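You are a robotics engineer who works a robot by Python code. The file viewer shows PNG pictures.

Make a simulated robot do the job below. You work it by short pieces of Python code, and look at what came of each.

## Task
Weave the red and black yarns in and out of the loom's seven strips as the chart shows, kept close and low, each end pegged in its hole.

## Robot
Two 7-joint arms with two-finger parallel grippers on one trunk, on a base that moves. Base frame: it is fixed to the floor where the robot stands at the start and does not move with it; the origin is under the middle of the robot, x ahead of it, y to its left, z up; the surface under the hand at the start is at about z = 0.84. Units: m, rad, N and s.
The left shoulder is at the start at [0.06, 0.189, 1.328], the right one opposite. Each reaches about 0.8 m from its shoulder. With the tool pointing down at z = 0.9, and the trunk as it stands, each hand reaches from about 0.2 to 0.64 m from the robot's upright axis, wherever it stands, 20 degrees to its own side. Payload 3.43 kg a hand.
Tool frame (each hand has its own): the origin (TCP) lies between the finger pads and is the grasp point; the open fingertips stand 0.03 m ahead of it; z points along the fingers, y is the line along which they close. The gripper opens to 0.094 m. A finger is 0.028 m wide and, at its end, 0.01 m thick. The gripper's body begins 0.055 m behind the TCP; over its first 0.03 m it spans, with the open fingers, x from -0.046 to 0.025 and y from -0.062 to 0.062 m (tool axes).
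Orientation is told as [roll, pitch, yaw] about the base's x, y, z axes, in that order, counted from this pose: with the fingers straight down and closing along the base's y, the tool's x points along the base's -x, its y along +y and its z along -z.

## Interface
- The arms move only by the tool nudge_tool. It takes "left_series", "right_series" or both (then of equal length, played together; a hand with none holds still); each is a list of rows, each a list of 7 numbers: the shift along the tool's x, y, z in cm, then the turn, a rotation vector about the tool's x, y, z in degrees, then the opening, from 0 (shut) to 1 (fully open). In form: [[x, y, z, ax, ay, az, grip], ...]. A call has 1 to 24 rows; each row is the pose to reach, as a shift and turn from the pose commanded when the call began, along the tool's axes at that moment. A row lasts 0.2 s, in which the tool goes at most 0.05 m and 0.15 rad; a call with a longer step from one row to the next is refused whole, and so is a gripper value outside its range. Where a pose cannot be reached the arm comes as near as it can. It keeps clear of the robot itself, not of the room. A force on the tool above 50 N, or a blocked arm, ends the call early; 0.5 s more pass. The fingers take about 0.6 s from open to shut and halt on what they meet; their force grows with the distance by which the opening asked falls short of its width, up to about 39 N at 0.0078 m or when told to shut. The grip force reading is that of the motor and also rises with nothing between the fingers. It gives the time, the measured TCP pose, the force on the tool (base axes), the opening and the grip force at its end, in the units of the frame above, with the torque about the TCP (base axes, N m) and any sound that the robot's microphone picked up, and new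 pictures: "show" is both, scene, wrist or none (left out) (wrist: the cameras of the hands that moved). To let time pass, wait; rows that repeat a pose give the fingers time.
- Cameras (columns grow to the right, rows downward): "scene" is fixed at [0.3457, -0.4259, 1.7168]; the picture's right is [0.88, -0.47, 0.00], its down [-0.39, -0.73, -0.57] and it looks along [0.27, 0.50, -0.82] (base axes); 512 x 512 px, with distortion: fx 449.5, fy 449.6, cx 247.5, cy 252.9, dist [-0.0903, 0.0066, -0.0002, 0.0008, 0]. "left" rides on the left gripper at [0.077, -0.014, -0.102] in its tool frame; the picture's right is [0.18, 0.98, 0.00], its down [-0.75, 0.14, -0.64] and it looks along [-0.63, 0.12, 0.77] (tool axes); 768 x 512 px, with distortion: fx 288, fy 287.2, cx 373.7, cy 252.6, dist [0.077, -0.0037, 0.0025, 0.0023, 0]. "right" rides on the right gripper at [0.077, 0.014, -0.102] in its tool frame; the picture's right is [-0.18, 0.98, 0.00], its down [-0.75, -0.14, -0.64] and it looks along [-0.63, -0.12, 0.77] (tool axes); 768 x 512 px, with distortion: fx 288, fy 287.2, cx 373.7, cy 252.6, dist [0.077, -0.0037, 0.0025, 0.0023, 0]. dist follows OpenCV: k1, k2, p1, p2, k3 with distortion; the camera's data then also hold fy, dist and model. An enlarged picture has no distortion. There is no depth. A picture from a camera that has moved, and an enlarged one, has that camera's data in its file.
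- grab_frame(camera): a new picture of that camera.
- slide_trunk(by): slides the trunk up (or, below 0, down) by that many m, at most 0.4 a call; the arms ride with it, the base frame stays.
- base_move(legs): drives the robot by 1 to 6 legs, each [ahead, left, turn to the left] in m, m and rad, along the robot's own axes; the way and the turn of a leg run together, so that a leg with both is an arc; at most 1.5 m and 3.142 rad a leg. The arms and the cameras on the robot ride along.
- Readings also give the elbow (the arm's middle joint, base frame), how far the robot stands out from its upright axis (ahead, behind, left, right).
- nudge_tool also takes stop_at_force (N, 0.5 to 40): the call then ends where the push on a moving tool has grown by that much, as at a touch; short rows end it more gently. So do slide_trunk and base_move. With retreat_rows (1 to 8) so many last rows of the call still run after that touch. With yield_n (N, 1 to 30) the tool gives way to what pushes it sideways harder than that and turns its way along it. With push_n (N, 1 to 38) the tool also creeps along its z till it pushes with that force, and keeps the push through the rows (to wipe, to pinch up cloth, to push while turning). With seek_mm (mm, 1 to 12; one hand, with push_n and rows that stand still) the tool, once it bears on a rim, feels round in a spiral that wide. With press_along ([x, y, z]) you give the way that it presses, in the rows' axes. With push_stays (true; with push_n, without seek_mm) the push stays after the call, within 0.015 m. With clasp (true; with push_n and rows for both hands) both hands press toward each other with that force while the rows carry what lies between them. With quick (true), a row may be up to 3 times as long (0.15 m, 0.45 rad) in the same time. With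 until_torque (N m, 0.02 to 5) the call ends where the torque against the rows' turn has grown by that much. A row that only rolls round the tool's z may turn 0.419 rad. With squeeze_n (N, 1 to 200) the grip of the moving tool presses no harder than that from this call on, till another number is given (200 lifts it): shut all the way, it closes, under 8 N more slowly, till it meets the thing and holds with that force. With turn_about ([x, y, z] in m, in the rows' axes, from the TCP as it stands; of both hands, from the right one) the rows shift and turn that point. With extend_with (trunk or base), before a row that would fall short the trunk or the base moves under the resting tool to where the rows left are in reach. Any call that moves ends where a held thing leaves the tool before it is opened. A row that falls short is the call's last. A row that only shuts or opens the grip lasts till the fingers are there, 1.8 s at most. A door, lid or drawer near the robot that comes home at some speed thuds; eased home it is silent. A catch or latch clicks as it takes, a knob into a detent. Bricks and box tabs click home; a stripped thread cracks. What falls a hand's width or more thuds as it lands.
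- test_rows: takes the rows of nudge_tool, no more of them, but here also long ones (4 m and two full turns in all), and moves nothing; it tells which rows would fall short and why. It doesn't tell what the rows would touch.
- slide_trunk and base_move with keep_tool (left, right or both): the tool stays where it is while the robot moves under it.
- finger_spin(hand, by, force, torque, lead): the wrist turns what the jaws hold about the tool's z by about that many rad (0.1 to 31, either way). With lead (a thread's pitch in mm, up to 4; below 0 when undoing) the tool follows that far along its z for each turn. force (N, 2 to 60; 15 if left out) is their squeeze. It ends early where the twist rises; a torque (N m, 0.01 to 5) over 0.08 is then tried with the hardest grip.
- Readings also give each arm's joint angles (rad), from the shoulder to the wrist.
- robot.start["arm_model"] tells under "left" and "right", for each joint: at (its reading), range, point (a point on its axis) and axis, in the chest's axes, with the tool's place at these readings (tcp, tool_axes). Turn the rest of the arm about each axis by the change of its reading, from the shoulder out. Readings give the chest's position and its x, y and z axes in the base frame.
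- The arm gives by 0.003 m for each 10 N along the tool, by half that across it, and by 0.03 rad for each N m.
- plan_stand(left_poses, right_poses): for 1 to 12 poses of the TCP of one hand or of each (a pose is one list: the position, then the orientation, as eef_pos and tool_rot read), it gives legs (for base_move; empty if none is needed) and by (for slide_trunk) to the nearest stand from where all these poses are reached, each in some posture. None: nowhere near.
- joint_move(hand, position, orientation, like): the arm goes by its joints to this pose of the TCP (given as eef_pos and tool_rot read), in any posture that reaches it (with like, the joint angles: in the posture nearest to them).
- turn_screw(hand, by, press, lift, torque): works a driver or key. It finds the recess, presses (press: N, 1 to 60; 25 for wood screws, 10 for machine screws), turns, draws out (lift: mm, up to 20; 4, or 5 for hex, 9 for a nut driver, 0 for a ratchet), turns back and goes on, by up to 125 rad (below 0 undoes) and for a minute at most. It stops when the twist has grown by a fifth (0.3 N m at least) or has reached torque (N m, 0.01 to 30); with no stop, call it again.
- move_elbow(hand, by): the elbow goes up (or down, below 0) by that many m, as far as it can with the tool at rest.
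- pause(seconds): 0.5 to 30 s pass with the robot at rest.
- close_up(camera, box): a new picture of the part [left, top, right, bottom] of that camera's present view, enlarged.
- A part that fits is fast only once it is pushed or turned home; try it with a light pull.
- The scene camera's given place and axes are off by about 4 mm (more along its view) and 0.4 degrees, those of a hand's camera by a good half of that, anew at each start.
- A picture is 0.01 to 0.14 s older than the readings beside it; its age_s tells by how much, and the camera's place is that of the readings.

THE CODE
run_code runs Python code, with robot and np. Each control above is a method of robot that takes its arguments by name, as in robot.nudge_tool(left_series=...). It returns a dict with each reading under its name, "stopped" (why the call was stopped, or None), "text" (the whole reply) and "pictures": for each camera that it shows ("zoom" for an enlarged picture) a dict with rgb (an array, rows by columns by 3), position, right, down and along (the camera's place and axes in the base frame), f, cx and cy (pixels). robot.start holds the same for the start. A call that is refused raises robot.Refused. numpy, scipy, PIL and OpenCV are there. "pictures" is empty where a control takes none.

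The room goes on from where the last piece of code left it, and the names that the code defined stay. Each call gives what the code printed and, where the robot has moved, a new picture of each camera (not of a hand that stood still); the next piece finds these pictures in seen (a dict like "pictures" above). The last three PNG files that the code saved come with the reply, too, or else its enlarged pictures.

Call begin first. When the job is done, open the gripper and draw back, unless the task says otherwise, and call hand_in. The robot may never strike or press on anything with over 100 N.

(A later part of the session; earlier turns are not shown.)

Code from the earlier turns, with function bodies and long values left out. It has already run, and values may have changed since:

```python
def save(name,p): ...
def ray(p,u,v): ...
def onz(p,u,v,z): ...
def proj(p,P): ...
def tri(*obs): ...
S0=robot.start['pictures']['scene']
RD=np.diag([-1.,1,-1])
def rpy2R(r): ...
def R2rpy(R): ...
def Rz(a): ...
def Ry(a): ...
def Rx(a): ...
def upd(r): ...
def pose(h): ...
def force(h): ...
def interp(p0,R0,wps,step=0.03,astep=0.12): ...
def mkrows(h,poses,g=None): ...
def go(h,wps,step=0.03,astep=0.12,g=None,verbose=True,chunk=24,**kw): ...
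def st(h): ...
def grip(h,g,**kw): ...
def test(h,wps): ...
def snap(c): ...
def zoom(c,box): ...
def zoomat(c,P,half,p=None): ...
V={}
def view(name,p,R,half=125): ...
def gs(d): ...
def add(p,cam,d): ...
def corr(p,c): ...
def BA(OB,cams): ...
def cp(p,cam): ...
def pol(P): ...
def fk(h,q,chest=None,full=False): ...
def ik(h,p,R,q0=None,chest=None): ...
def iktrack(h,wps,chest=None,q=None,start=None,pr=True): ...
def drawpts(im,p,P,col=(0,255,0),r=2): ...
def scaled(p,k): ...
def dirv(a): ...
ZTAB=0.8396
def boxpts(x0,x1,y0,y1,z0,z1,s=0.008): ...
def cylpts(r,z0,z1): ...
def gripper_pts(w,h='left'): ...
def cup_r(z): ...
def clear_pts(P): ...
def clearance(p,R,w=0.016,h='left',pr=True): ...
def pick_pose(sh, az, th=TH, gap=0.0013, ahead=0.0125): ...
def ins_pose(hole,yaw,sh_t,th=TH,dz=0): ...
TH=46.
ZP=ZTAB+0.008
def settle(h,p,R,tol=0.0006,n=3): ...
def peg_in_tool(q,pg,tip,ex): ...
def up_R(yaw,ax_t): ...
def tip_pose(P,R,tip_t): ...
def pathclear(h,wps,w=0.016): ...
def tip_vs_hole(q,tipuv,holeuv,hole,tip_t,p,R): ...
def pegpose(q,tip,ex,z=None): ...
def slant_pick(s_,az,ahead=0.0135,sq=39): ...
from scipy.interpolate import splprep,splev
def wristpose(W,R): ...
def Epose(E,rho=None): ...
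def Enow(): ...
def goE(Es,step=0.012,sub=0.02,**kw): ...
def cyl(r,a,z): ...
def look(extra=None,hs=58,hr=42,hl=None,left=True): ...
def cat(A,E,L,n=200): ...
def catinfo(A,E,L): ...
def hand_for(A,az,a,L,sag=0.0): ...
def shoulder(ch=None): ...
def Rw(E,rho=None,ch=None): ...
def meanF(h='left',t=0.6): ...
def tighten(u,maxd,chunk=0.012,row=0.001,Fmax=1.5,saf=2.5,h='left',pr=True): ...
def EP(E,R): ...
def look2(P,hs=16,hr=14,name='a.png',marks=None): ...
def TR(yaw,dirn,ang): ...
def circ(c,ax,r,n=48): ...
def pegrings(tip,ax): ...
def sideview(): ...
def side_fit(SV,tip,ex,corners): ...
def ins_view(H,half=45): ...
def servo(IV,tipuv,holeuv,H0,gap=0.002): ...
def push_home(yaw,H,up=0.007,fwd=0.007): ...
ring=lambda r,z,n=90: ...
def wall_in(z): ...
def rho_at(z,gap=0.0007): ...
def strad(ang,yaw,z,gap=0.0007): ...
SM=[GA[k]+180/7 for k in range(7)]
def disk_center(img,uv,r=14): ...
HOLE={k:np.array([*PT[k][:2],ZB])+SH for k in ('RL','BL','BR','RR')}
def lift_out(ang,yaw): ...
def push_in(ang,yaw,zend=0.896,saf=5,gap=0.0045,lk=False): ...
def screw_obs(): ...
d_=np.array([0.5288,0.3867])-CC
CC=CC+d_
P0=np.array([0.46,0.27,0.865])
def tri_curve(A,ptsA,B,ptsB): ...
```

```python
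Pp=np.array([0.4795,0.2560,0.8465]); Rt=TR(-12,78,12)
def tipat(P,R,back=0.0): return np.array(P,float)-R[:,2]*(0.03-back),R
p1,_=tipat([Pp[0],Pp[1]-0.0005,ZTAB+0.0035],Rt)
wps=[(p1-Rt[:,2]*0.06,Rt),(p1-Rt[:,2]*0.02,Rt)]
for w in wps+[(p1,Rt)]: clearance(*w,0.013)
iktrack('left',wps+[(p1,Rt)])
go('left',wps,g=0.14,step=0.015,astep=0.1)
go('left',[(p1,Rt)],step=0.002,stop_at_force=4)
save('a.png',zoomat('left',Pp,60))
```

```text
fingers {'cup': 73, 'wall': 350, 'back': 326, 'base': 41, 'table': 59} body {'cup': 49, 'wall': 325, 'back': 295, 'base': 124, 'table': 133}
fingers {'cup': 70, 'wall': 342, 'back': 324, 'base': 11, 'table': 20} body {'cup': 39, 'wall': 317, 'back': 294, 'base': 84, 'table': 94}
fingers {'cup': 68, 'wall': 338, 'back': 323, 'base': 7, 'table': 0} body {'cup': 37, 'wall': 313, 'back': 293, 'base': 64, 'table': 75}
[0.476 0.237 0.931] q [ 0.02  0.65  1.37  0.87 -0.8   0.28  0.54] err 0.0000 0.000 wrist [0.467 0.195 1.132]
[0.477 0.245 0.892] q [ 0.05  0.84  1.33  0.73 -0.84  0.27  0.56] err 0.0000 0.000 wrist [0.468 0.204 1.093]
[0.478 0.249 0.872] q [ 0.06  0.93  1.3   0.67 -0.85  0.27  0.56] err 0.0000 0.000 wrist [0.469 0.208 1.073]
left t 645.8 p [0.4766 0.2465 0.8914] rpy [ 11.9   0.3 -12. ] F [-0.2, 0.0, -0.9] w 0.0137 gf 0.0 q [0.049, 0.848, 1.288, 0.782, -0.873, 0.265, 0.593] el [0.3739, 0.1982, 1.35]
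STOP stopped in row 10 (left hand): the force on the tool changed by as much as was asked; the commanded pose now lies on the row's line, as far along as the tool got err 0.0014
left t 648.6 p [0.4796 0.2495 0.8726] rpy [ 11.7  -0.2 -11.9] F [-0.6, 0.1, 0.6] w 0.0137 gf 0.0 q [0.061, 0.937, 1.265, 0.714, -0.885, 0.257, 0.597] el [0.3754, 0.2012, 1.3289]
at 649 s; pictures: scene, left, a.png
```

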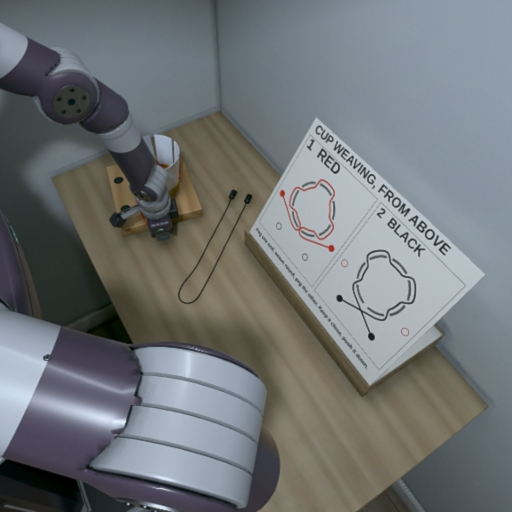

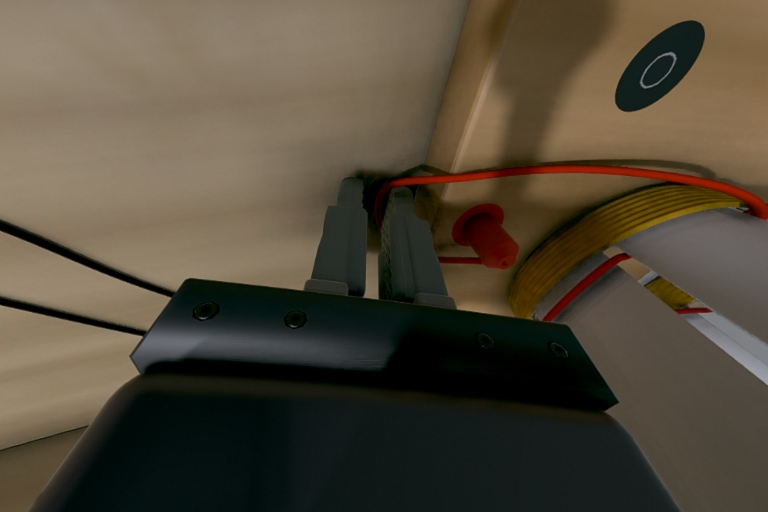

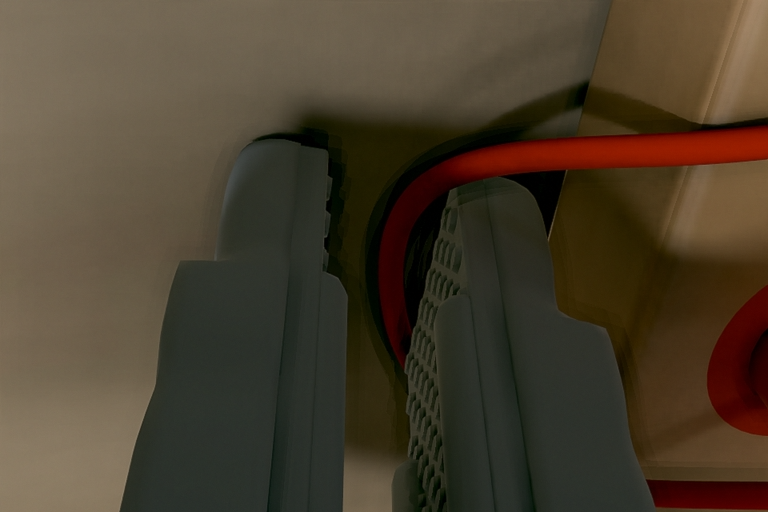

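```python
grip('left',0.085)
Rt2=TR(-12,78,4)
p1,_=tipat([0.4795,0.2555,ZTAB+0.003],Rt2)
go('left',[(p1,Rt2)],astep=0.05)
go('left',[(p1+[0,0,-0.003],Rt2)],step=0.0008,stop_at_force=3)
grip('left',0.0,squeeze_n=20)
p,R=pose('left'); go('left',[(p+[0,0,0.015],R)],step=0.004)
save('a.png',np.clip(zoomat('left',Pp+[0,0,0.012],60)['rgb']*1.5,0,255).astype(np.uint8))
```

```text
left t 649.2 p [0.4796 0.2496 0.8729] rpy [ 11.8  -0.1 -11.9] F [-0.2, -0.1, 0.3] w 0.0091 gf 0.1 q [0.059, 0.937, 1.264, 0.717, -0.883, 0.258, 0.595] el [0.3765, 0.2029, 1.3272]
left t 650.9 p [0.4799 0.2518 0.8735] rpy [  4.5  -0.1 -11.9] F [0.2, -0.2, 1.7] w 0.0091 gf 0.0 q [0.148, 1.049, 0.93, 1.04, -0.658, 0.117, 0.298] el [0.4056, 0.228, 1.3409]
STOP stopped in row 4 (left hand): the force on the tool changed by as much as was asked; the commanded pose now lies on the row's line, as far along as the tool got err 0.0014
left t 652.4 p [0.4797 0.2544 0.8703] rpy [  4.5   0.  -11.9] F [0.3, 0.9, 0.7] w 0.0091 gf 0.1 q [0.15, 1.058, 0.927, 1.037, -0.658, 0.119, 0.297] el [0.4091, 0.2279, 1.3404]
left t 653.1 p [0.4795 0.2547 0.8698] rpy [  4.    0.1 -11.9] F [-1.1, 0.6, 1.2] w 0.0017 gf 39.4 q [0.155, 1.072, 0.895, 1.063, -0.639, 0.108, 0.274] el [0.4101, 0.2299, 1.3389]
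left t 654.6 p [0.4785 0.2552 0.8857] rpy [  4.    0.2 -12. ] F [-0.8, -0.2, 0.2] w 0.0021 gf 21.0 q [0.154, 1.018, 0.895, 1.115, -0.63, 0.112, 0.265] el [0.4099, 0.2306, 1.3559]
at 655 s; pictures: scene, left, a.png
```

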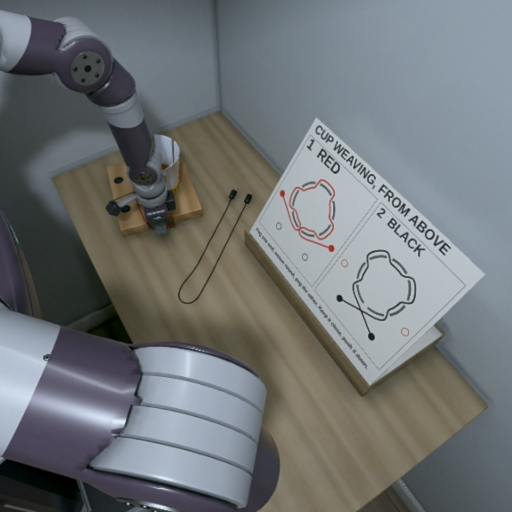

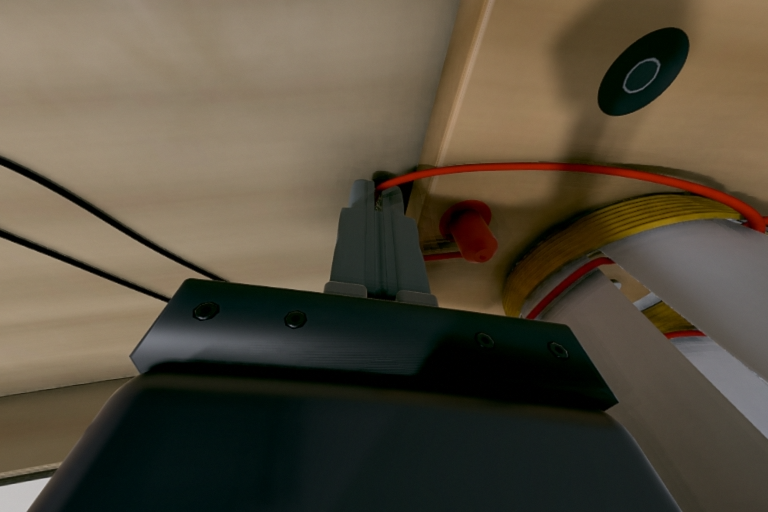

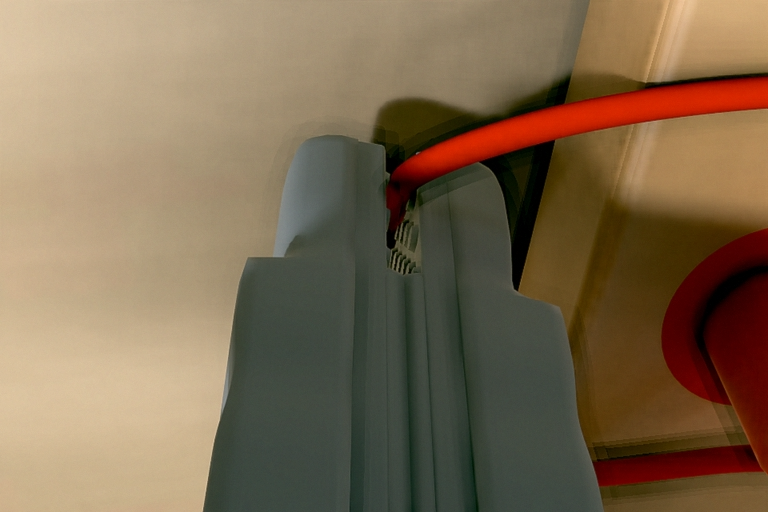

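```python
Rt3=TR(30,100,14)
go('left',[tipat([0.479,0.252,0.873],Rt3)],step=0.004,astep=0.07)
tighten([0.05,-1,0],0.04,chunk=0.008,row=0.001,Fmax=2.6,saf=3.0)
p,R=pose('left'); print(p+R[:,2]*0.03)
look(left=False)
```

```text
left t 657.3 p [0.4807 0.2422 0.9026] rpy [13.2 -5.  29.2] F [0.0, -0.1, 0.1] w 0.0022 gf 21.3 q [0.016, 0.834, 1.306, 0.702, -0.653, 0.41, 1.121] el [0.3729, 0.1909, 1.3511]
d 7.9 T 1.35 [1.  1.4 0.6] 
d 10.7 T 2.85 [1.  2.9 0.1] stopped in row 8 (left hand): the force on the tool changed 
[0.4795 0.2387 0.8743]
at 663 s; pictures: scene, left, a.png
```

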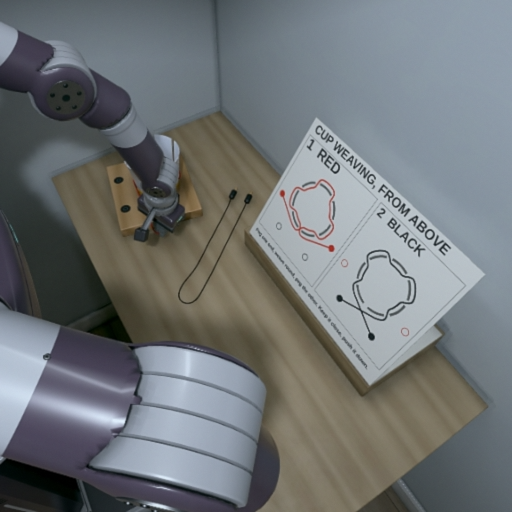

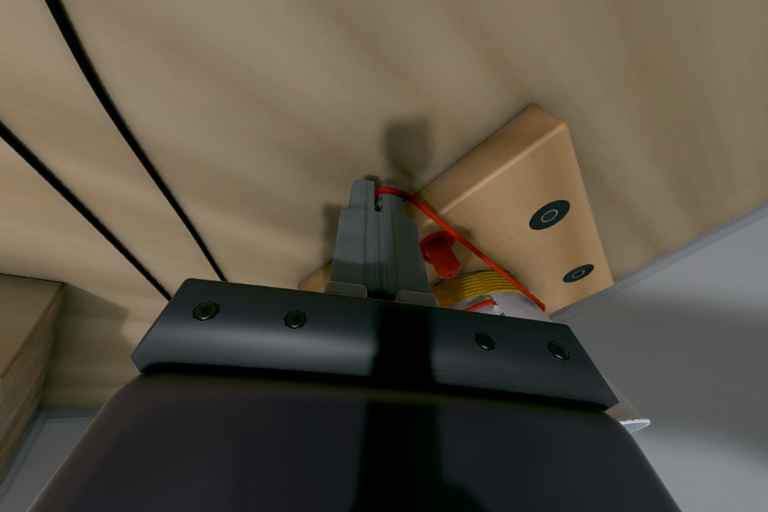

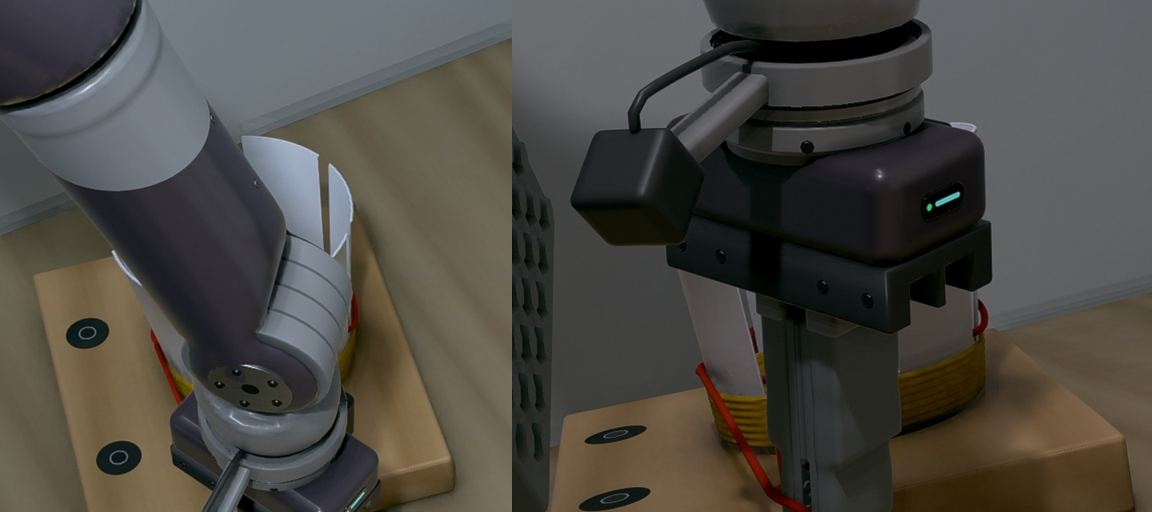

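```python
tighten([0.0,-1,0],0.002,chunk=0.002,row=0.0007,Fmax=9,saf=2.0)
Rt4=TR(-15,100,12)
go('left',[tipat([0.476,0.248,0.873],Rt3),tipat([0.458,0.252,0.862],Rt4)],step=0.003,astep=0.07)
grip('left',0.12)
p,R=pose('left'); go('left',[(p-R[:,2]*0.06,R)],step=0.008)
go('left',[([0.47,0.28,1.06],Rz(-10)@Ry(5)@RD),([0.53,0.37,1.09],Rz(10)@Ry(5)@RD)],g=1.0,astep=0.12)
look(hl=125,hs=70,hr=55)
```

```text
d 1.9 T 1.30 [-1.   1.3  0.2] 
left t 668.8 p [0.4594 0.2454 0.8919] rpy [ 10.5   4.8 -14. ] F [0.1, 0.2, -0.1] w 0.0021 gf 21.2 q [0.051, 0.873, 1.192, 0.908, -0.805, 0.278, 0.487] el [0.3835, 0.2009, 1.351]
left t 669.4 p [0.4598 0.2454 0.8924] rpy [ 10.5   4.9 -14. ] F [0.4, 0.2, 0.4] w 0.0108 gf 0.1 q [0.051, 0.874, 1.189, 0.909, -0.801, 0.279, 0.483] el [0.3843, 0.2002, 1.3537]
left t 671.5 p [0.4629 0.232  0.9495] rpy [ 10.4   4.9 -14. ] F [-0.1, -0.6, 0.2] w 0.0108 gf 0.0 q [0.012, 0.649, 1.178, 1.117, -0.721, 0.304, 0.438] el [0.3822, 0.189, 1.4131]
left t 673.8 p [0.5286 0.3722 1.0918] rpy [0.2 4.9 9.8] F [0.1, 0.3, 0.6] w 0.0938 gf 0.0 q [0.429, 0.677, 0.579, 1.276, -0.042, 0.693, -0.227] el [0.377, 0.2944, 1.4981]
at 674 s; pictures: scene, left, a.png
```

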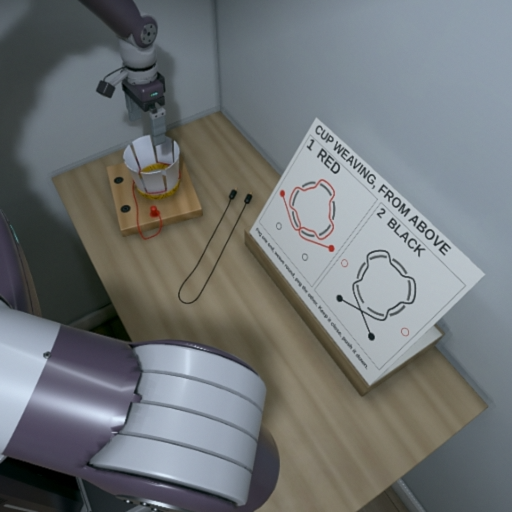

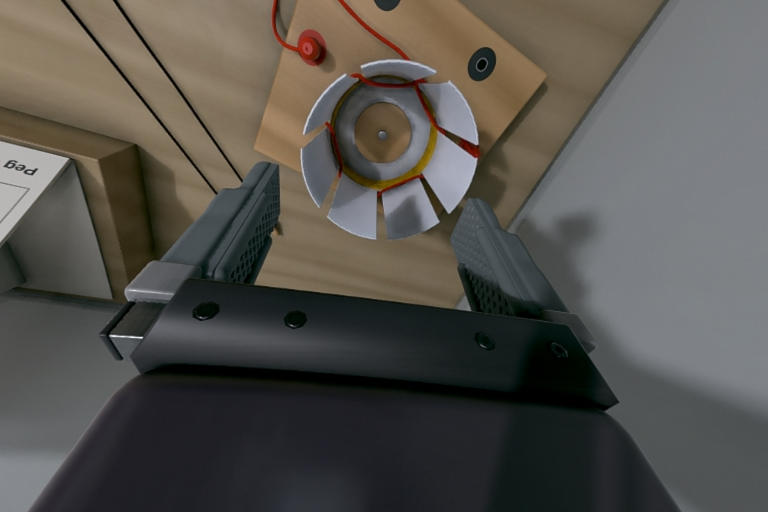

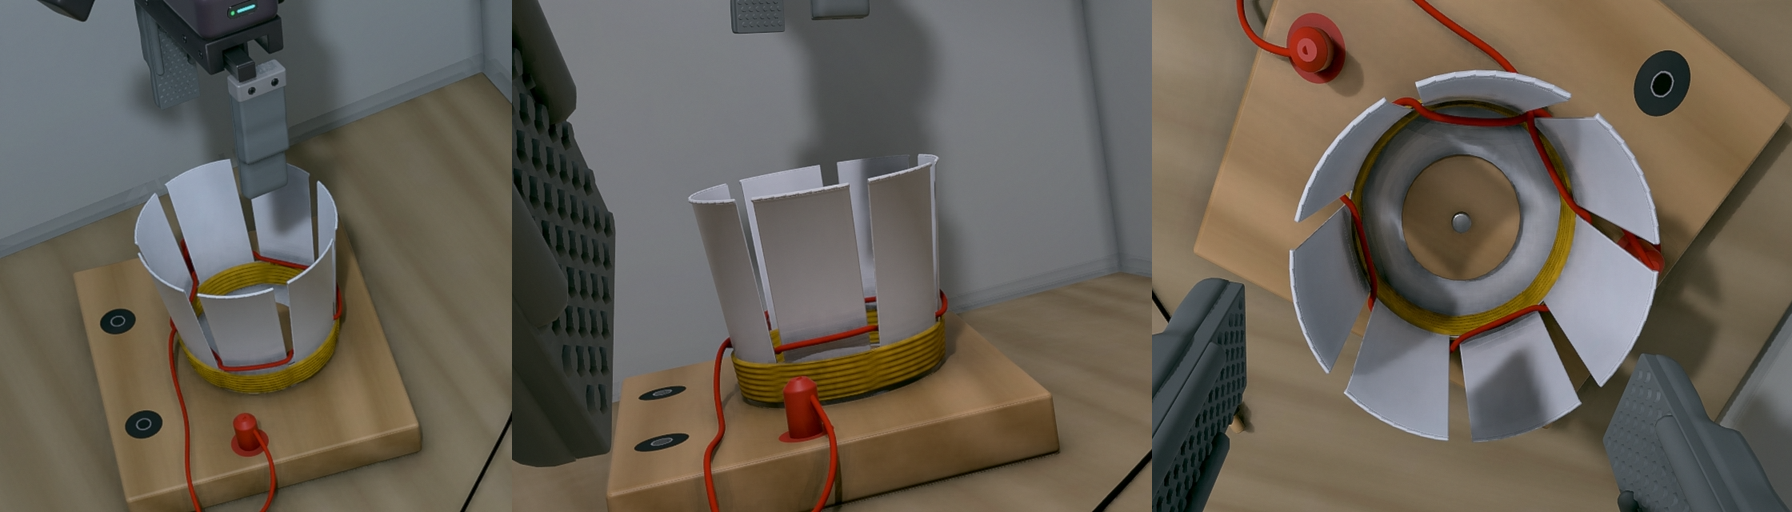

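```python
s0n=cp(S0,'scene'); e1=onz(s0n,231.6,198.5,ZP); t1=onz(s0n,236.7,187.6,ZP); print(e1,t1)
az=np.degrees(np.arctan2(*(t1-e1)[[1,0]])); shb=(e1+t1)/2+0.006*dirv(az); print(az,shb)
pp,Rp=pick_pose(shb,az,TH,gap=0,ahead=0.0135)
wps=[([0.60,0.27,1.08],Rz(-60)@Ry(5)@RD),([0.66,0.25,1.0],Rz(az-180)@Ry(20)@RD),(pp+[0,0,0.04],Rp)]
iktrack('left',wps+[(pp,Rp)]); pathclear('left',wps+[(pp,Rp)],0.034); r=test('left',wps+[(pp,Rp)])
if 'short' not in r['text']:
    go('left',wps,g=0.36,astep=0.11)
    V['p2']=zoomat('left',shb-0.008*dirv(az),70); save('a.png',np.clip(V['p2']['rgb']*1.5,0,255).astype(np.uint8))
```

```text
[0.6824 0.2724 0.8476] [0.7117 0.3001 0.8476]
43.47831546589465 [0.7014 0.2904 0.8476]
[0.6  0.27 1.08] q [ 0.14  0.81  0.51  1.15 -0.12  0.71 -1.09] err 0.0000 0.000 wrist [0.609 0.254 1.284]
[0.66 0.25 1.  ] q [ 0.03  1.04  0.52  1.02 -0.68  0.37 -1.8 ] err 0.0000 0.000 wrist [0.609 0.202 1.193]
[0.683 0.273 0.911] q [-0.04  1.4   0.95  0.14 -1.54  0.54 -0.99] err 0.0000 0.000 wrist [0.576 0.172 1.053]
[0.683 0.273 0.871] q [-0.04  1.65  0.72  0.12 -1.53  0.54 -1.  ] err 0.0000 0.000 wrist [0.576 0.172 1.013]
{'cup': 64, 'wall': 195, 'back': 96, 'base': 22, 'table': 0}
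every row is in reach
left t 680.6 p [0.6826 0.2727 0.9086] rpy [   0.2   45.5 -136.1] F [-0.9, 0.1, 0.3] w 0.0339 gf 0.1 q [-0.035, 1.389, 0.922, 0.216, -1.58, 0.536, -0.934] el [0.3901, 0.1804, 1.2524]
at 681 s; pictures: scene, left, a.png
```

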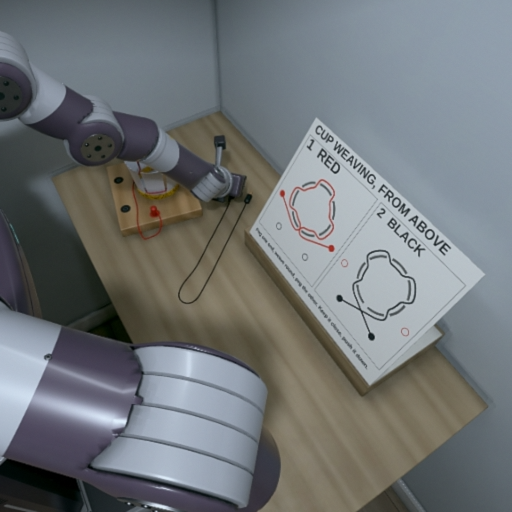

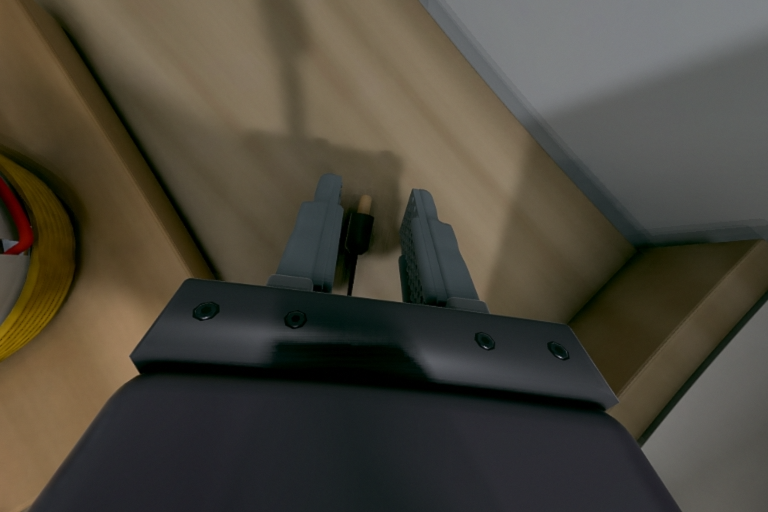

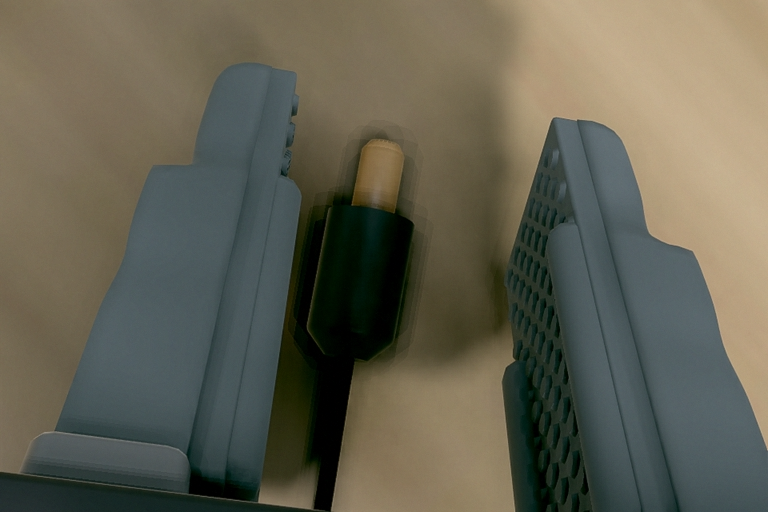

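```python
s_,az=pegpose(cp(V['p2'],'left'),(383,141),(345,357))
pg,V['g1']=slant_pick(s_,az,sq=32); save('a.png',np.clip(V['g1']['rgb']*1.5,0,255).astype(np.uint8))
p,R=pose('left'); go('left',[(p+[0,0,0.04],R)],step=0.012)
```

```text
tip [0.7096 0.3017 0.8476] exit [0.6799 0.275  0.8476] az 41.9 len 0.0399
left t 682.7 p [0.6813 0.2768 0.873 ] rpy [   0.1   46.4 -137.9] F [0.1, 0.7, -0.9] w 0.0339 gf 0.0 q [-0.026, 1.524, 0.773, 0.274, -1.712, 0.527, -0.826] el [0.3945, 0.1808, 1.2223]
off [0.9701 1.3702 2.4895]
left t 683.5 p [0.6792 0.2748 0.8714] rpy [   0.2   46.  -138.3] F [0.2, 1.2, 0.8] w 0.0341 gf 0.5 q [-0.024, 1.524, 0.777, 0.274, -1.716, 0.517, -0.827] el [0.3945, 0.1808, 1.2223]
left t 684.6 p [0.679  0.2744 0.8715] rpy [  -0.1   45.6 -138.5] F [0.2, 0.0, 0.2] w 0.0141 gf 29.7 q [-0.024, 1.517, 0.78, 0.281, -1.712, 0.515, -0.831] el [0.3949, 0.1811, 1.2258]
left t 685.8 p [0.6789 0.2737 0.9102] rpy [  -0.1   45.6 -138.5] F [0.1, 0.0, 0.8] w 0.0141 gf 29.9 q [-0.026, 1.293, 0.939, 0.354, -1.728, 0.517, -0.812] el [0.3986, 0.1831, 1.2661]
at 686 s; pictures: scene, left, a.png
```

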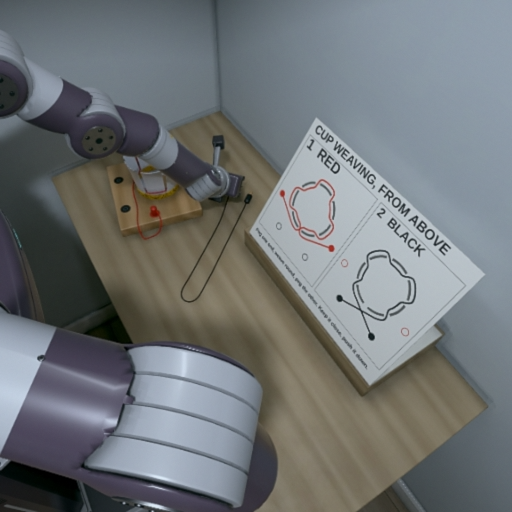

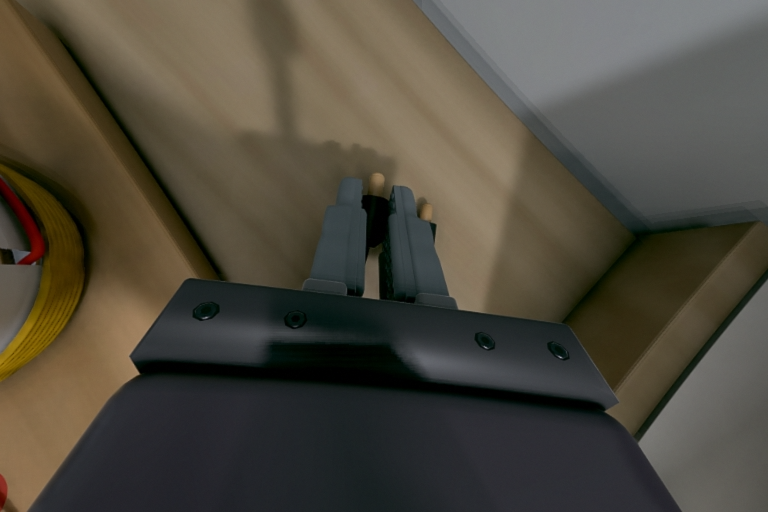

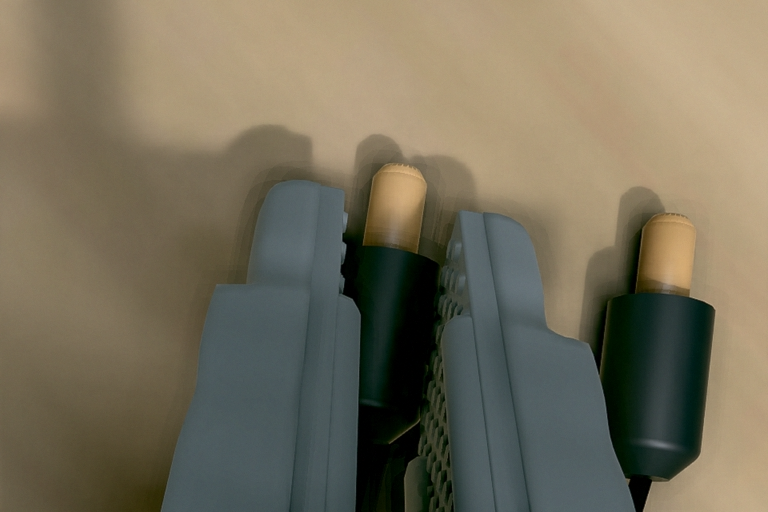

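```python
g=cp(V['g1'],'left')
tip_t,ax_t=peg_in_tool(g,pg,(402,166),(365,440)); print(tip_t,ax_t)
ax_t=np.array([np.sin(np.radians(44)),0,np.cos(np.radians(44))]); tip_t[1]=0; ex_t=tip_t-0.04*ax_t
B2=pegpose(g,(670,215),(644,478))
BL=HOLE['BL']; 
for yaw in (-10,-20,-30):
    Ri=up_R(yaw,ax_t); w=tip_pose(BL+[0,0,-0.007],Ri,tip_t); clearance(*w); print(ik('left',*w,[1,1.2,0.8,0.8,1.6,0.7,-2.5]))
Ri=up_R(-25,ax_t)
wps=[EP([0.62,0.22,0.93],TR(-120,60,25)),EP([0.50,0.17,0.93],TR(-80,150,18)),EP([0.39,0.22,0.93],TR(-50,185,25)),EP([0.37,0.35,0.93],TR(-35,215,25)),EP([0.375,0.43,0.93],TR(-30,250,20)),EP([0.40,0.455,0.93],TR(-27,305,28)),tip_pose(BL+[-0.012,0.005,0.025],Ri,tip_t),tip_pose(BL+[0,0,0.007],Ri,tip_t)]
iktrack('left',wps); pathclear('left',wps); r=test('left',wps)
```

```text
[0.0119 0.0013 0.0463] [ 0.7003 -0.0009  0.7139]
tip [0.7382 0.2699 0.8476] exit [0.7084 0.243  0.8476] az 42.1 len 0.0402
fingers {'cup': 38, 'wall': 118, 'back': 368, 'base': 3, 'table': 33} body {'cup': 63, 'wall': 65, 'back': 403, 'base': 79, 'table': 54}
(array([ 1.1316,  1.0372,  1.1047,  0.8623,  1.6914,  0.7423, -2.9425]), np.float64(1.492751679739315e-07), np.float64(5.431885535911456e-06))
fingers {'cup': 41, 'wall': 107, 'back': 365, 'base': 3, 'table': 33} body {'cup': 67, 'wall': 33, 'back': 398, 'base': 72, 'table': 54}
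(array([ 1.1462,  1.1214,  0.9609,  0.8622,  1.4426,  0.7742, -2.8567]), np.float64(8.737278661069951e-08), np.float64(2.4361796620582168e-06))
fingers {'cup': 44, 'wall': 98, 'back': 363, 'base': 3, 'table': 33} body {'cup': 71, 'wall': 5, 'back': 387, 'base': 66, 'table': 54}
(array([ 1.1454,  1.2087,  0.828 ,  0.8348,  1.2147,  0.8309, -2.7722]), np.float64(5.8152091194733645e-08), np.float64(1.7436918089317338e-06))
[0.624 0.226 0.953] q [-0.08  1.04  0.75  0.87 -0.97  0.48 -1.14] err 0.0000 0.000 wrist [0.58  0.151 1.138]
[0.502 0.183 0.95 ] q [-0.09  0.98  0.71  1.07 -0.21  0.68 -1.13] err 0.0000 0.000 wrist [0.557 0.151 1.145]
[0.388 0.233 0.95 ] q [ 0.15  0.83  0.88  1.31 -0.05  0.56 -0.98] err 0.0000 0.000 wrist [0.474 0.24  1.136]
[0.363 0.364 0.948] q [ 0.65  0.91  0.8   1.22 -0.03  0.65 -1.24] err 0.0000 0.000 wrist [0.434 0.413 1.134]
[0.363 0.443 0.945] q [ 0.92  0.97  0.74  1.1   0.17  0.67 -1.59] err 0.0000 0.000 wrist [0.387 0.509 1.138]
[0.382 0.468 0.939] q [ 1.09  0.99  0.85  0.95  0.68  0.72 -2.17] err 0.0000 0.000 wrist [0.327 0.546 1.12 ]
[0.408 0.467 0.936] q [ 1.18  0.97  1.1   0.77  1.23  0.83 -2.73] err 0.0000 0.000 wrist [0.279 0.527 1.084]
[0.42  0.462 0.918] q [ 1.15  1.05  1.08  0.72  1.27  0.82 -2.73] err 0.0000 0.000 wrist [0.291 0.522 1.066]
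{'cup': 18, 'wall': -5, 'back': 116, 'base': 17, 'table': 46}
every row is in reach
at 686 s; pictures: scene
```

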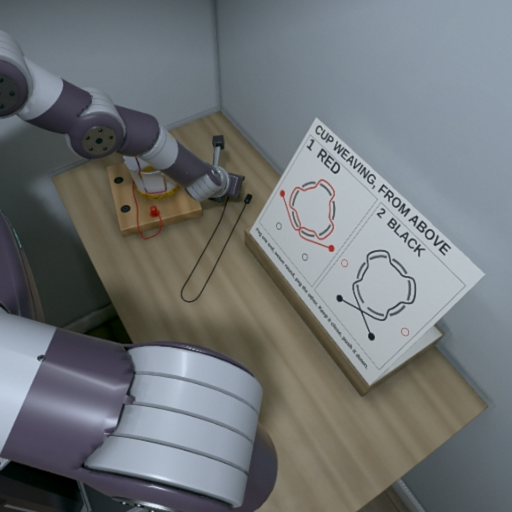

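```python
go('left',[EP([0.62,0.22,0.93],TR(-120,60,25)),EP([0.51,0.17,0.93],TR(-80,150,12))],step=0.015,astep=0.1)
r=upd(robot.base_move(legs=[[-0.12,0,0]])); print(r['stopped'],r['robot x, y, heading'],r['chest position']); st('left')
Ri=up_R(-10,ax_t)
wps=[EP([0.37,0.25,0.93],TR(-50,185,15)),EP([0.365,0.35,0.93],TR(-30,215,12)),EP([0.37,0.43,0.93],TR(-20,260,10)),EP([0.40,0.452,0.93],TR(-15,325,24)),tip_pose(BL+[-0.012,0.003,0.025],Ri,tip_t),tip_pose(BL+[0,0,0.007],Ri,tip_t)]
iktrack('left',wps); m=pathclear('left',wps); r=test('left',wps)
if 'short' not in r['text'] and m['wall']>0.025 and m['cup']>0.015:
    go('left',wps,step=0.012,astep=0.08); IV=ins_view(BL)
```

```text
left t 689.2 p [0.5131 0.1853 0.9493] rpy [ -9.1   7.6 -80.4] F [-0.3, -0.7, 1.1] w 0.0141 gf 29.5 q [-0.061, 0.953, 0.682, 1.171, -0.182, 0.525, -1.166] el [0.4255, 0.1692, 1.3942]
None [-0.0395, -0.0015, -0.002] [-0.0325, -0.0003, 1.3487]
left t 690.8 p [0.3964 0.1833 0.9473] rpy [ -9.4   7.6 -80.6] F [0.7, 0.2, 0.0] w 0.0141 gf 29.1 q [-0.061, 0.955, 0.681, 1.169, -0.182, 0.529, -1.166] el [0.3058, 0.171, 1.3984]
[0.365 0.263 0.949] q [ 0.2   0.95  0.69  1.19 -0.05  0.56 -1.03] err 0.0000 0.000 wrist [0.417 0.267 1.147]
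[0.354 0.36  0.948] q [ 0.5   0.98  0.67  1.15  0.05  0.56 -1.07] err 0.0000 0.000 wrist [0.389 0.384 1.149]
[0.356 0.438 0.947] q [ 0.71  1.05  0.61  1.03  0.21  0.59 -1.23] err 0.0000 0.000 wrist [0.362 0.473 1.149]
[0.38  0.459 0.94 ] q [ 0.84  1.02  0.84  0.82  0.85  0.58 -1.85] err 0.0000 0.000 wrist [0.312 0.507 1.127]
[0.407 0.459 0.936] q [ 0.89  0.97  1.28  0.44  1.56  0.66 -2.46] err 0.0000 0.000 wrist [0.266 0.484 1.084]
[0.419 0.456 0.918] q [ 0.86  1.08  1.21  0.39  1.57  0.64 -2.45] err 0.0000 0.000 wrist [0.278 0.481 1.066]
{'cup': 37, 'wall': 38, 'back': 334, 'base': 17, 'table': 47}
every row is in reach
left t 700.3 p [0.4186 0.4552 0.9201] rpy [ -0.1 -44.3  -9.7] F [-0.5, 0.3, 0.1] w 0.0141 gf 29.8 q [0.853, 1.073, 1.166, 0.471, 1.625, 0.641, -2.501] el [0.1791, 0.3715, 1.2969]
tip [0.4421 0.4511 0.8787]
at 700 s; pictures: scene, right, left, a.png
```

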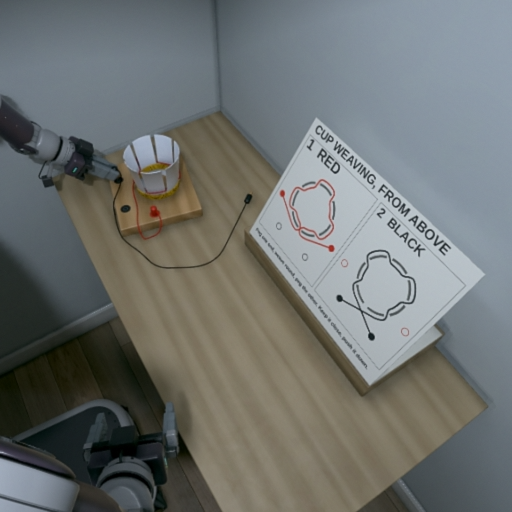

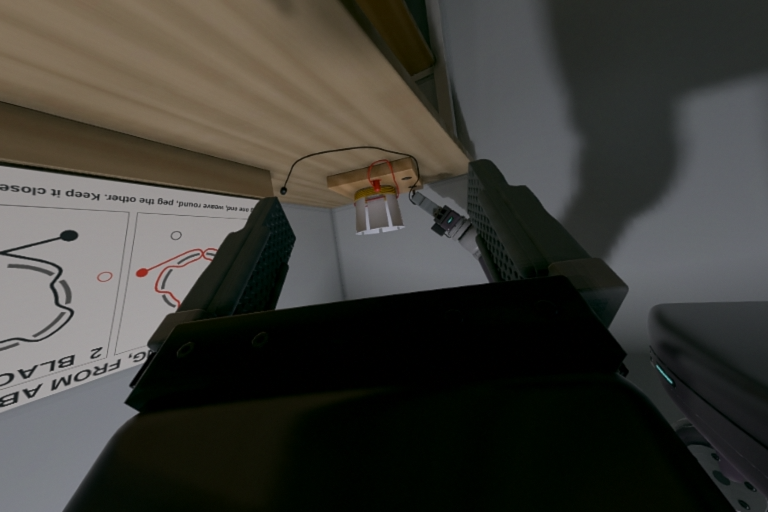

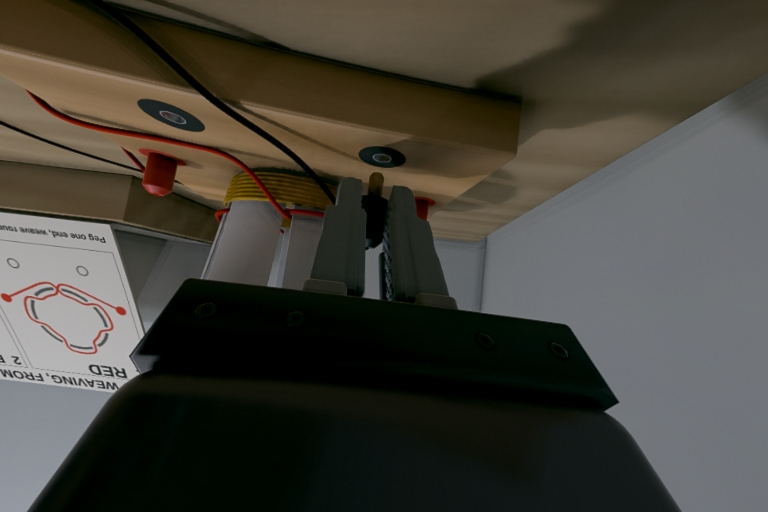

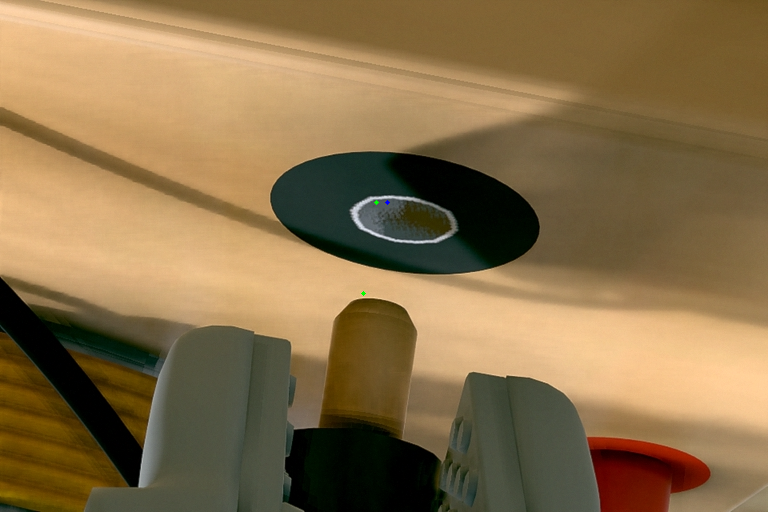

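```python
import inspect
BL=HOLE['BL']
servo(IV,(379,307),(404,219),BL)
IV=ins_view(BL)
```

```text
T [0.4426 0.4527 0.8796] H [0.4425 0.454  0.8708] d [-0.0911  1.2111 -8.8484]
left t 701.1 p [0.4191 0.4591 0.9137] rpy [ -0.2 -44.3  -9.8] F [-0.2, -0.8, 0.0] w 0.0141 gf 29.3 q [0.857, 1.115, 1.136, 0.454, 1.614, 0.642, -2.492] el [0.1819, 0.3754, 1.2886]
tip [0.4425 0.4549 0.8723]
at 701 s; pictures: scene, left, a.png
```

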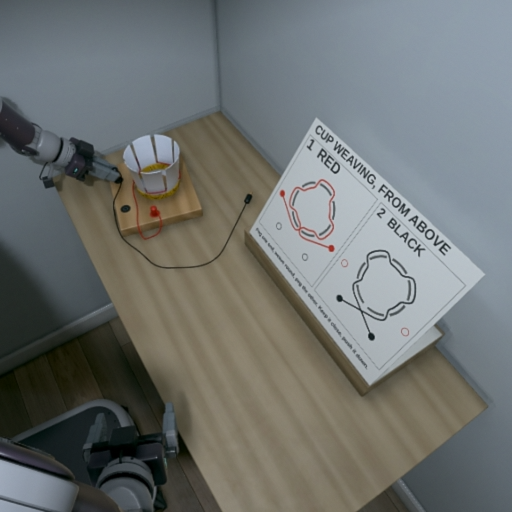

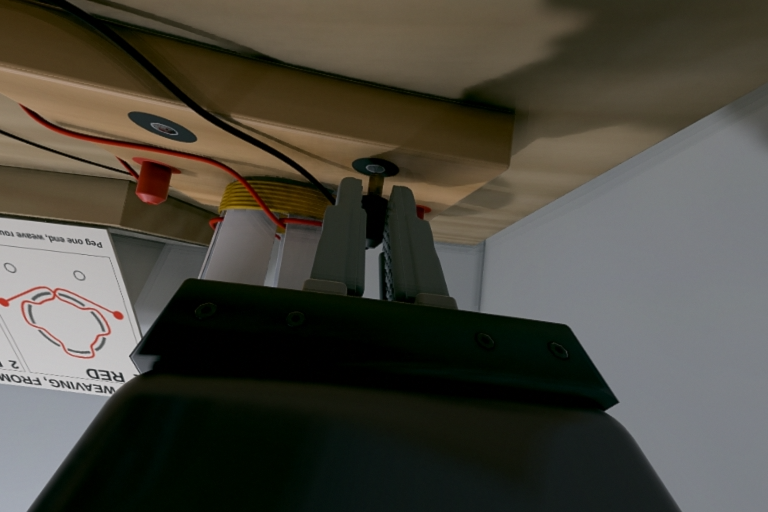

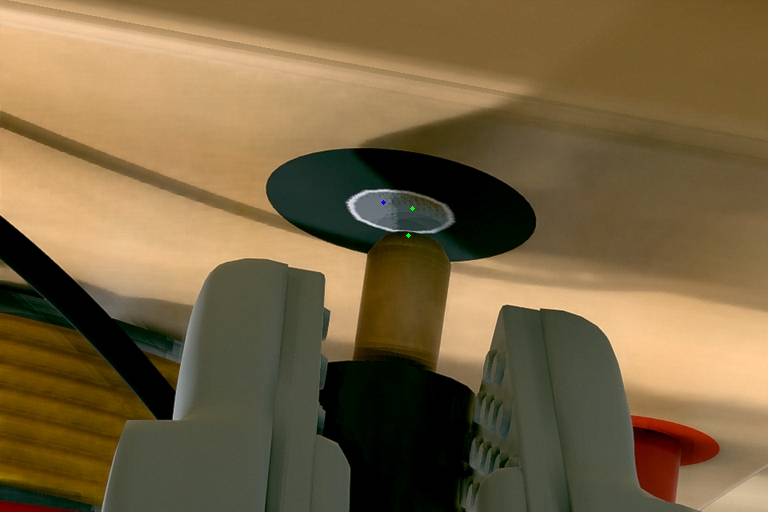

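```python
p,R=pose('left')
go('left',[(p+[0,-0.0008,-0.0005],R)],step=0.002)
p,R=pose('left')
r=go('left',[(p+[0,0,-0.014],R)],step=0.001,stop_at_force=7)
p,R=pose('left'); print('corner z',(p+R@np.array([0.014,0,0.03]))[2],meanF())
IV=ins_view(BL)
```

```text
left t 701.8 p [0.4186 0.4585 0.9114] rpy [ -0.1 -44.3  -9.7] F [-0.2, 0.2, 0.4] w 0.0141 gf 29.4 q [0.855, 1.117, 1.14, 0.452, 1.618, 0.641, -2.496] el [0.1806, 0.3717, 1.2911]
STOP stopped in row 14 (left hand): the force on the tool changed by as much as was asked; the commanded pose now lies on the row's line, as far along as the tool got err 0.0052
left t 705.2 p [0.4204 0.4569 0.902 ] rpy [ -0.2 -44.5  -9.7] F [1.4, -0.7, 0.9] w 0.0141 gf 29.9 q [0.853, 1.176, 1.105, 0.422, 1.616, 0.642, -2.491] el [0.1808, 0.3719, 1.2819]
corner z 0.8707825204165506 [ 2.3 -1.2  0. ]
tip [0.4439 0.4526 0.8606]
at 706 s; pictures: scene, left, a.png
```

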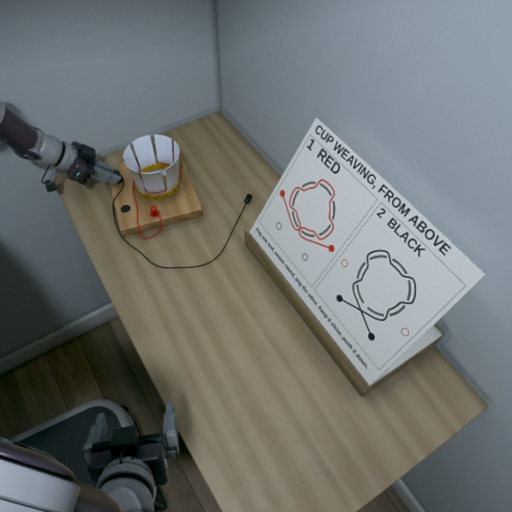

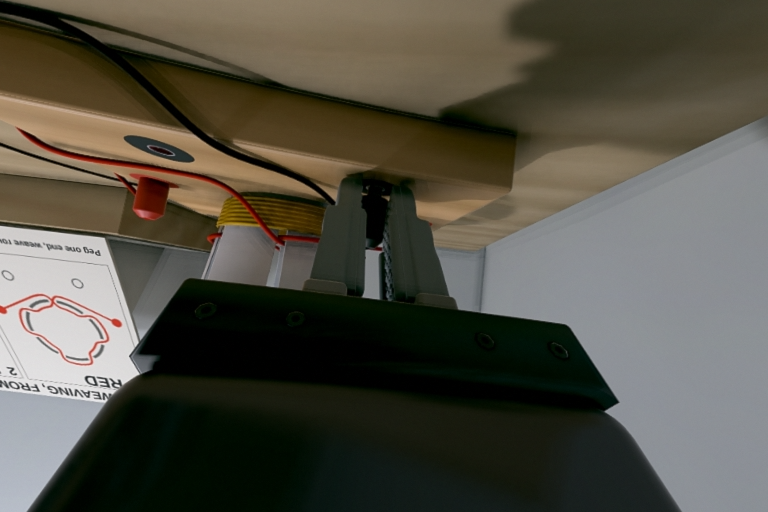

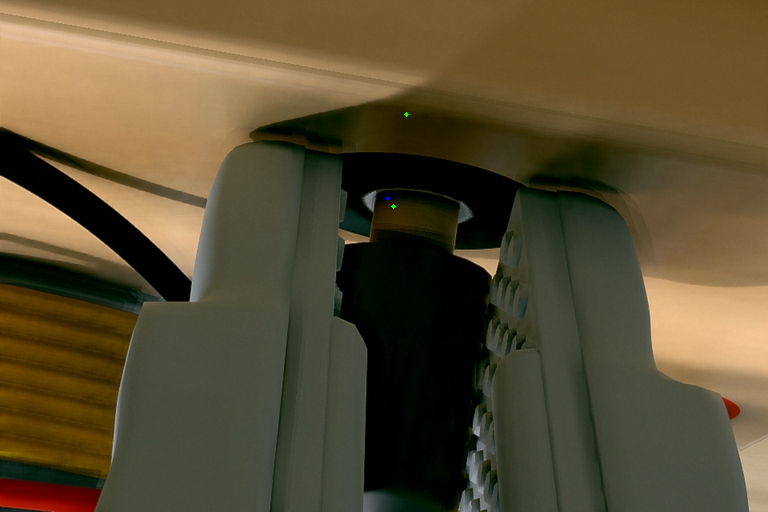

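```python
push_home(-10,BL,up=0.009,fwd=0.006)
```

```text
left t 706.5 p [0.4192 0.4583 0.9025] rpy [ -0.2 -44.5  -9.7] F [-0.1, -1.3, 2.4] w 0.0212 gf 0.0 q [0.857, 1.178, 1.107, 0.421, 1.616, 0.646, -2.494] el [0.181, 0.3734, 1.2783]
left t 707.5 p [0.4248 0.4571 0.9083] rpy [ -0.2 -44.4  -9.7] F [-0.5, -1.3, 0.2] w 0.0213 gf 0.0 q [0.843, 1.145, 1.115, 0.436, 1.614, 0.637, -2.475] el [0.186, 0.374, 1.2856]
left t 708.2 p [0.4243 0.4571 0.9084] rpy [ -0.2 -44.3  -9.6] F [0.8, -0.1, 0.5] w 0.0142 gf 28.7 q [0.843, 1.143, 1.117, 0.436, 1.614, 0.635, -2.475] el [0.1852, 0.3698, 1.2847]
left t 710.1 p [0.4254 0.4567 0.9067] rpy [ -0.1 -44.5  -9.7] F [-0.2, 0.9, 4.1] w 0.0142 gf 28.3 q [0.843, 1.166, 1.105, 0.424, 1.614, 0.635, -2.475] el [0.1825, 0.3693, 1.2821]
corner z 0.8754934283228716 [-1.8  1.1  3.7]
left t 711.6 p [0.4263 0.4573 0.904 ] rpy [ -0.1 -44.5  -9.7] F [-1.3, 1.3, 5.0] w 0.0141 gf 28.9 q [0.843, 1.176, 1.1, 0.419, 1.614, 0.637, -2.475] el [0.183, 0.3704, 1.2778]
corner z 0.8727934283228717 [-2.   0.8  4.8]
left t 713.0 p [0.4248 0.457  0.9028] rpy [ -0.1 -44.5  -9.9] F [-0.6, 0.4, 7.0] w 0.0141 gf 28.7 q [0.843, 1.183, 1.096, 0.414, 1.616, 0.637, -2.477] el [0.1808, 0.368, 1.2786]
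corner z 0.8715823598295619 [-1.2  0.6  7. ]
left t 714.4 p [0.4247 0.4569 0.9026] rpy [  0.1 -44.8  -9.9] F [-1.9, -0.2, 12.5] w 0.0138 gf 28.2 q [0.845, 1.189, 1.094, 0.41, 1.616, 0.641, -2.478] el [0.1855, 0.3724, 1.2753]
corner z 0.8714490780789873 [-1.8 -0.5 12.1]
left t 715.7 p [0.4248 0.4569 0.9027] rpy [  0.1 -44.5  -9.9] F [-1.4, 0.1, 5.4] w 0.0138 gf 28.2 q [0.843, 1.18, 1.101, 0.414, 1.616, 0.637, -2.478] el [0.1835, 0.3718, 1.2785]
left t 716.8 p [0.4252 0.4575 0.9028] rpy [ -0.3 -44.5  -9.7] F [0.0, 0.6, 0.7] w 0.0261 gf 0.0 q [0.843, 1.178, 1.1, 0.417, 1.613, 0.639, -2.473] el [0.1856, 0.3672, 1.2795]
at 717 s; pictures: scene, left, a.png
```

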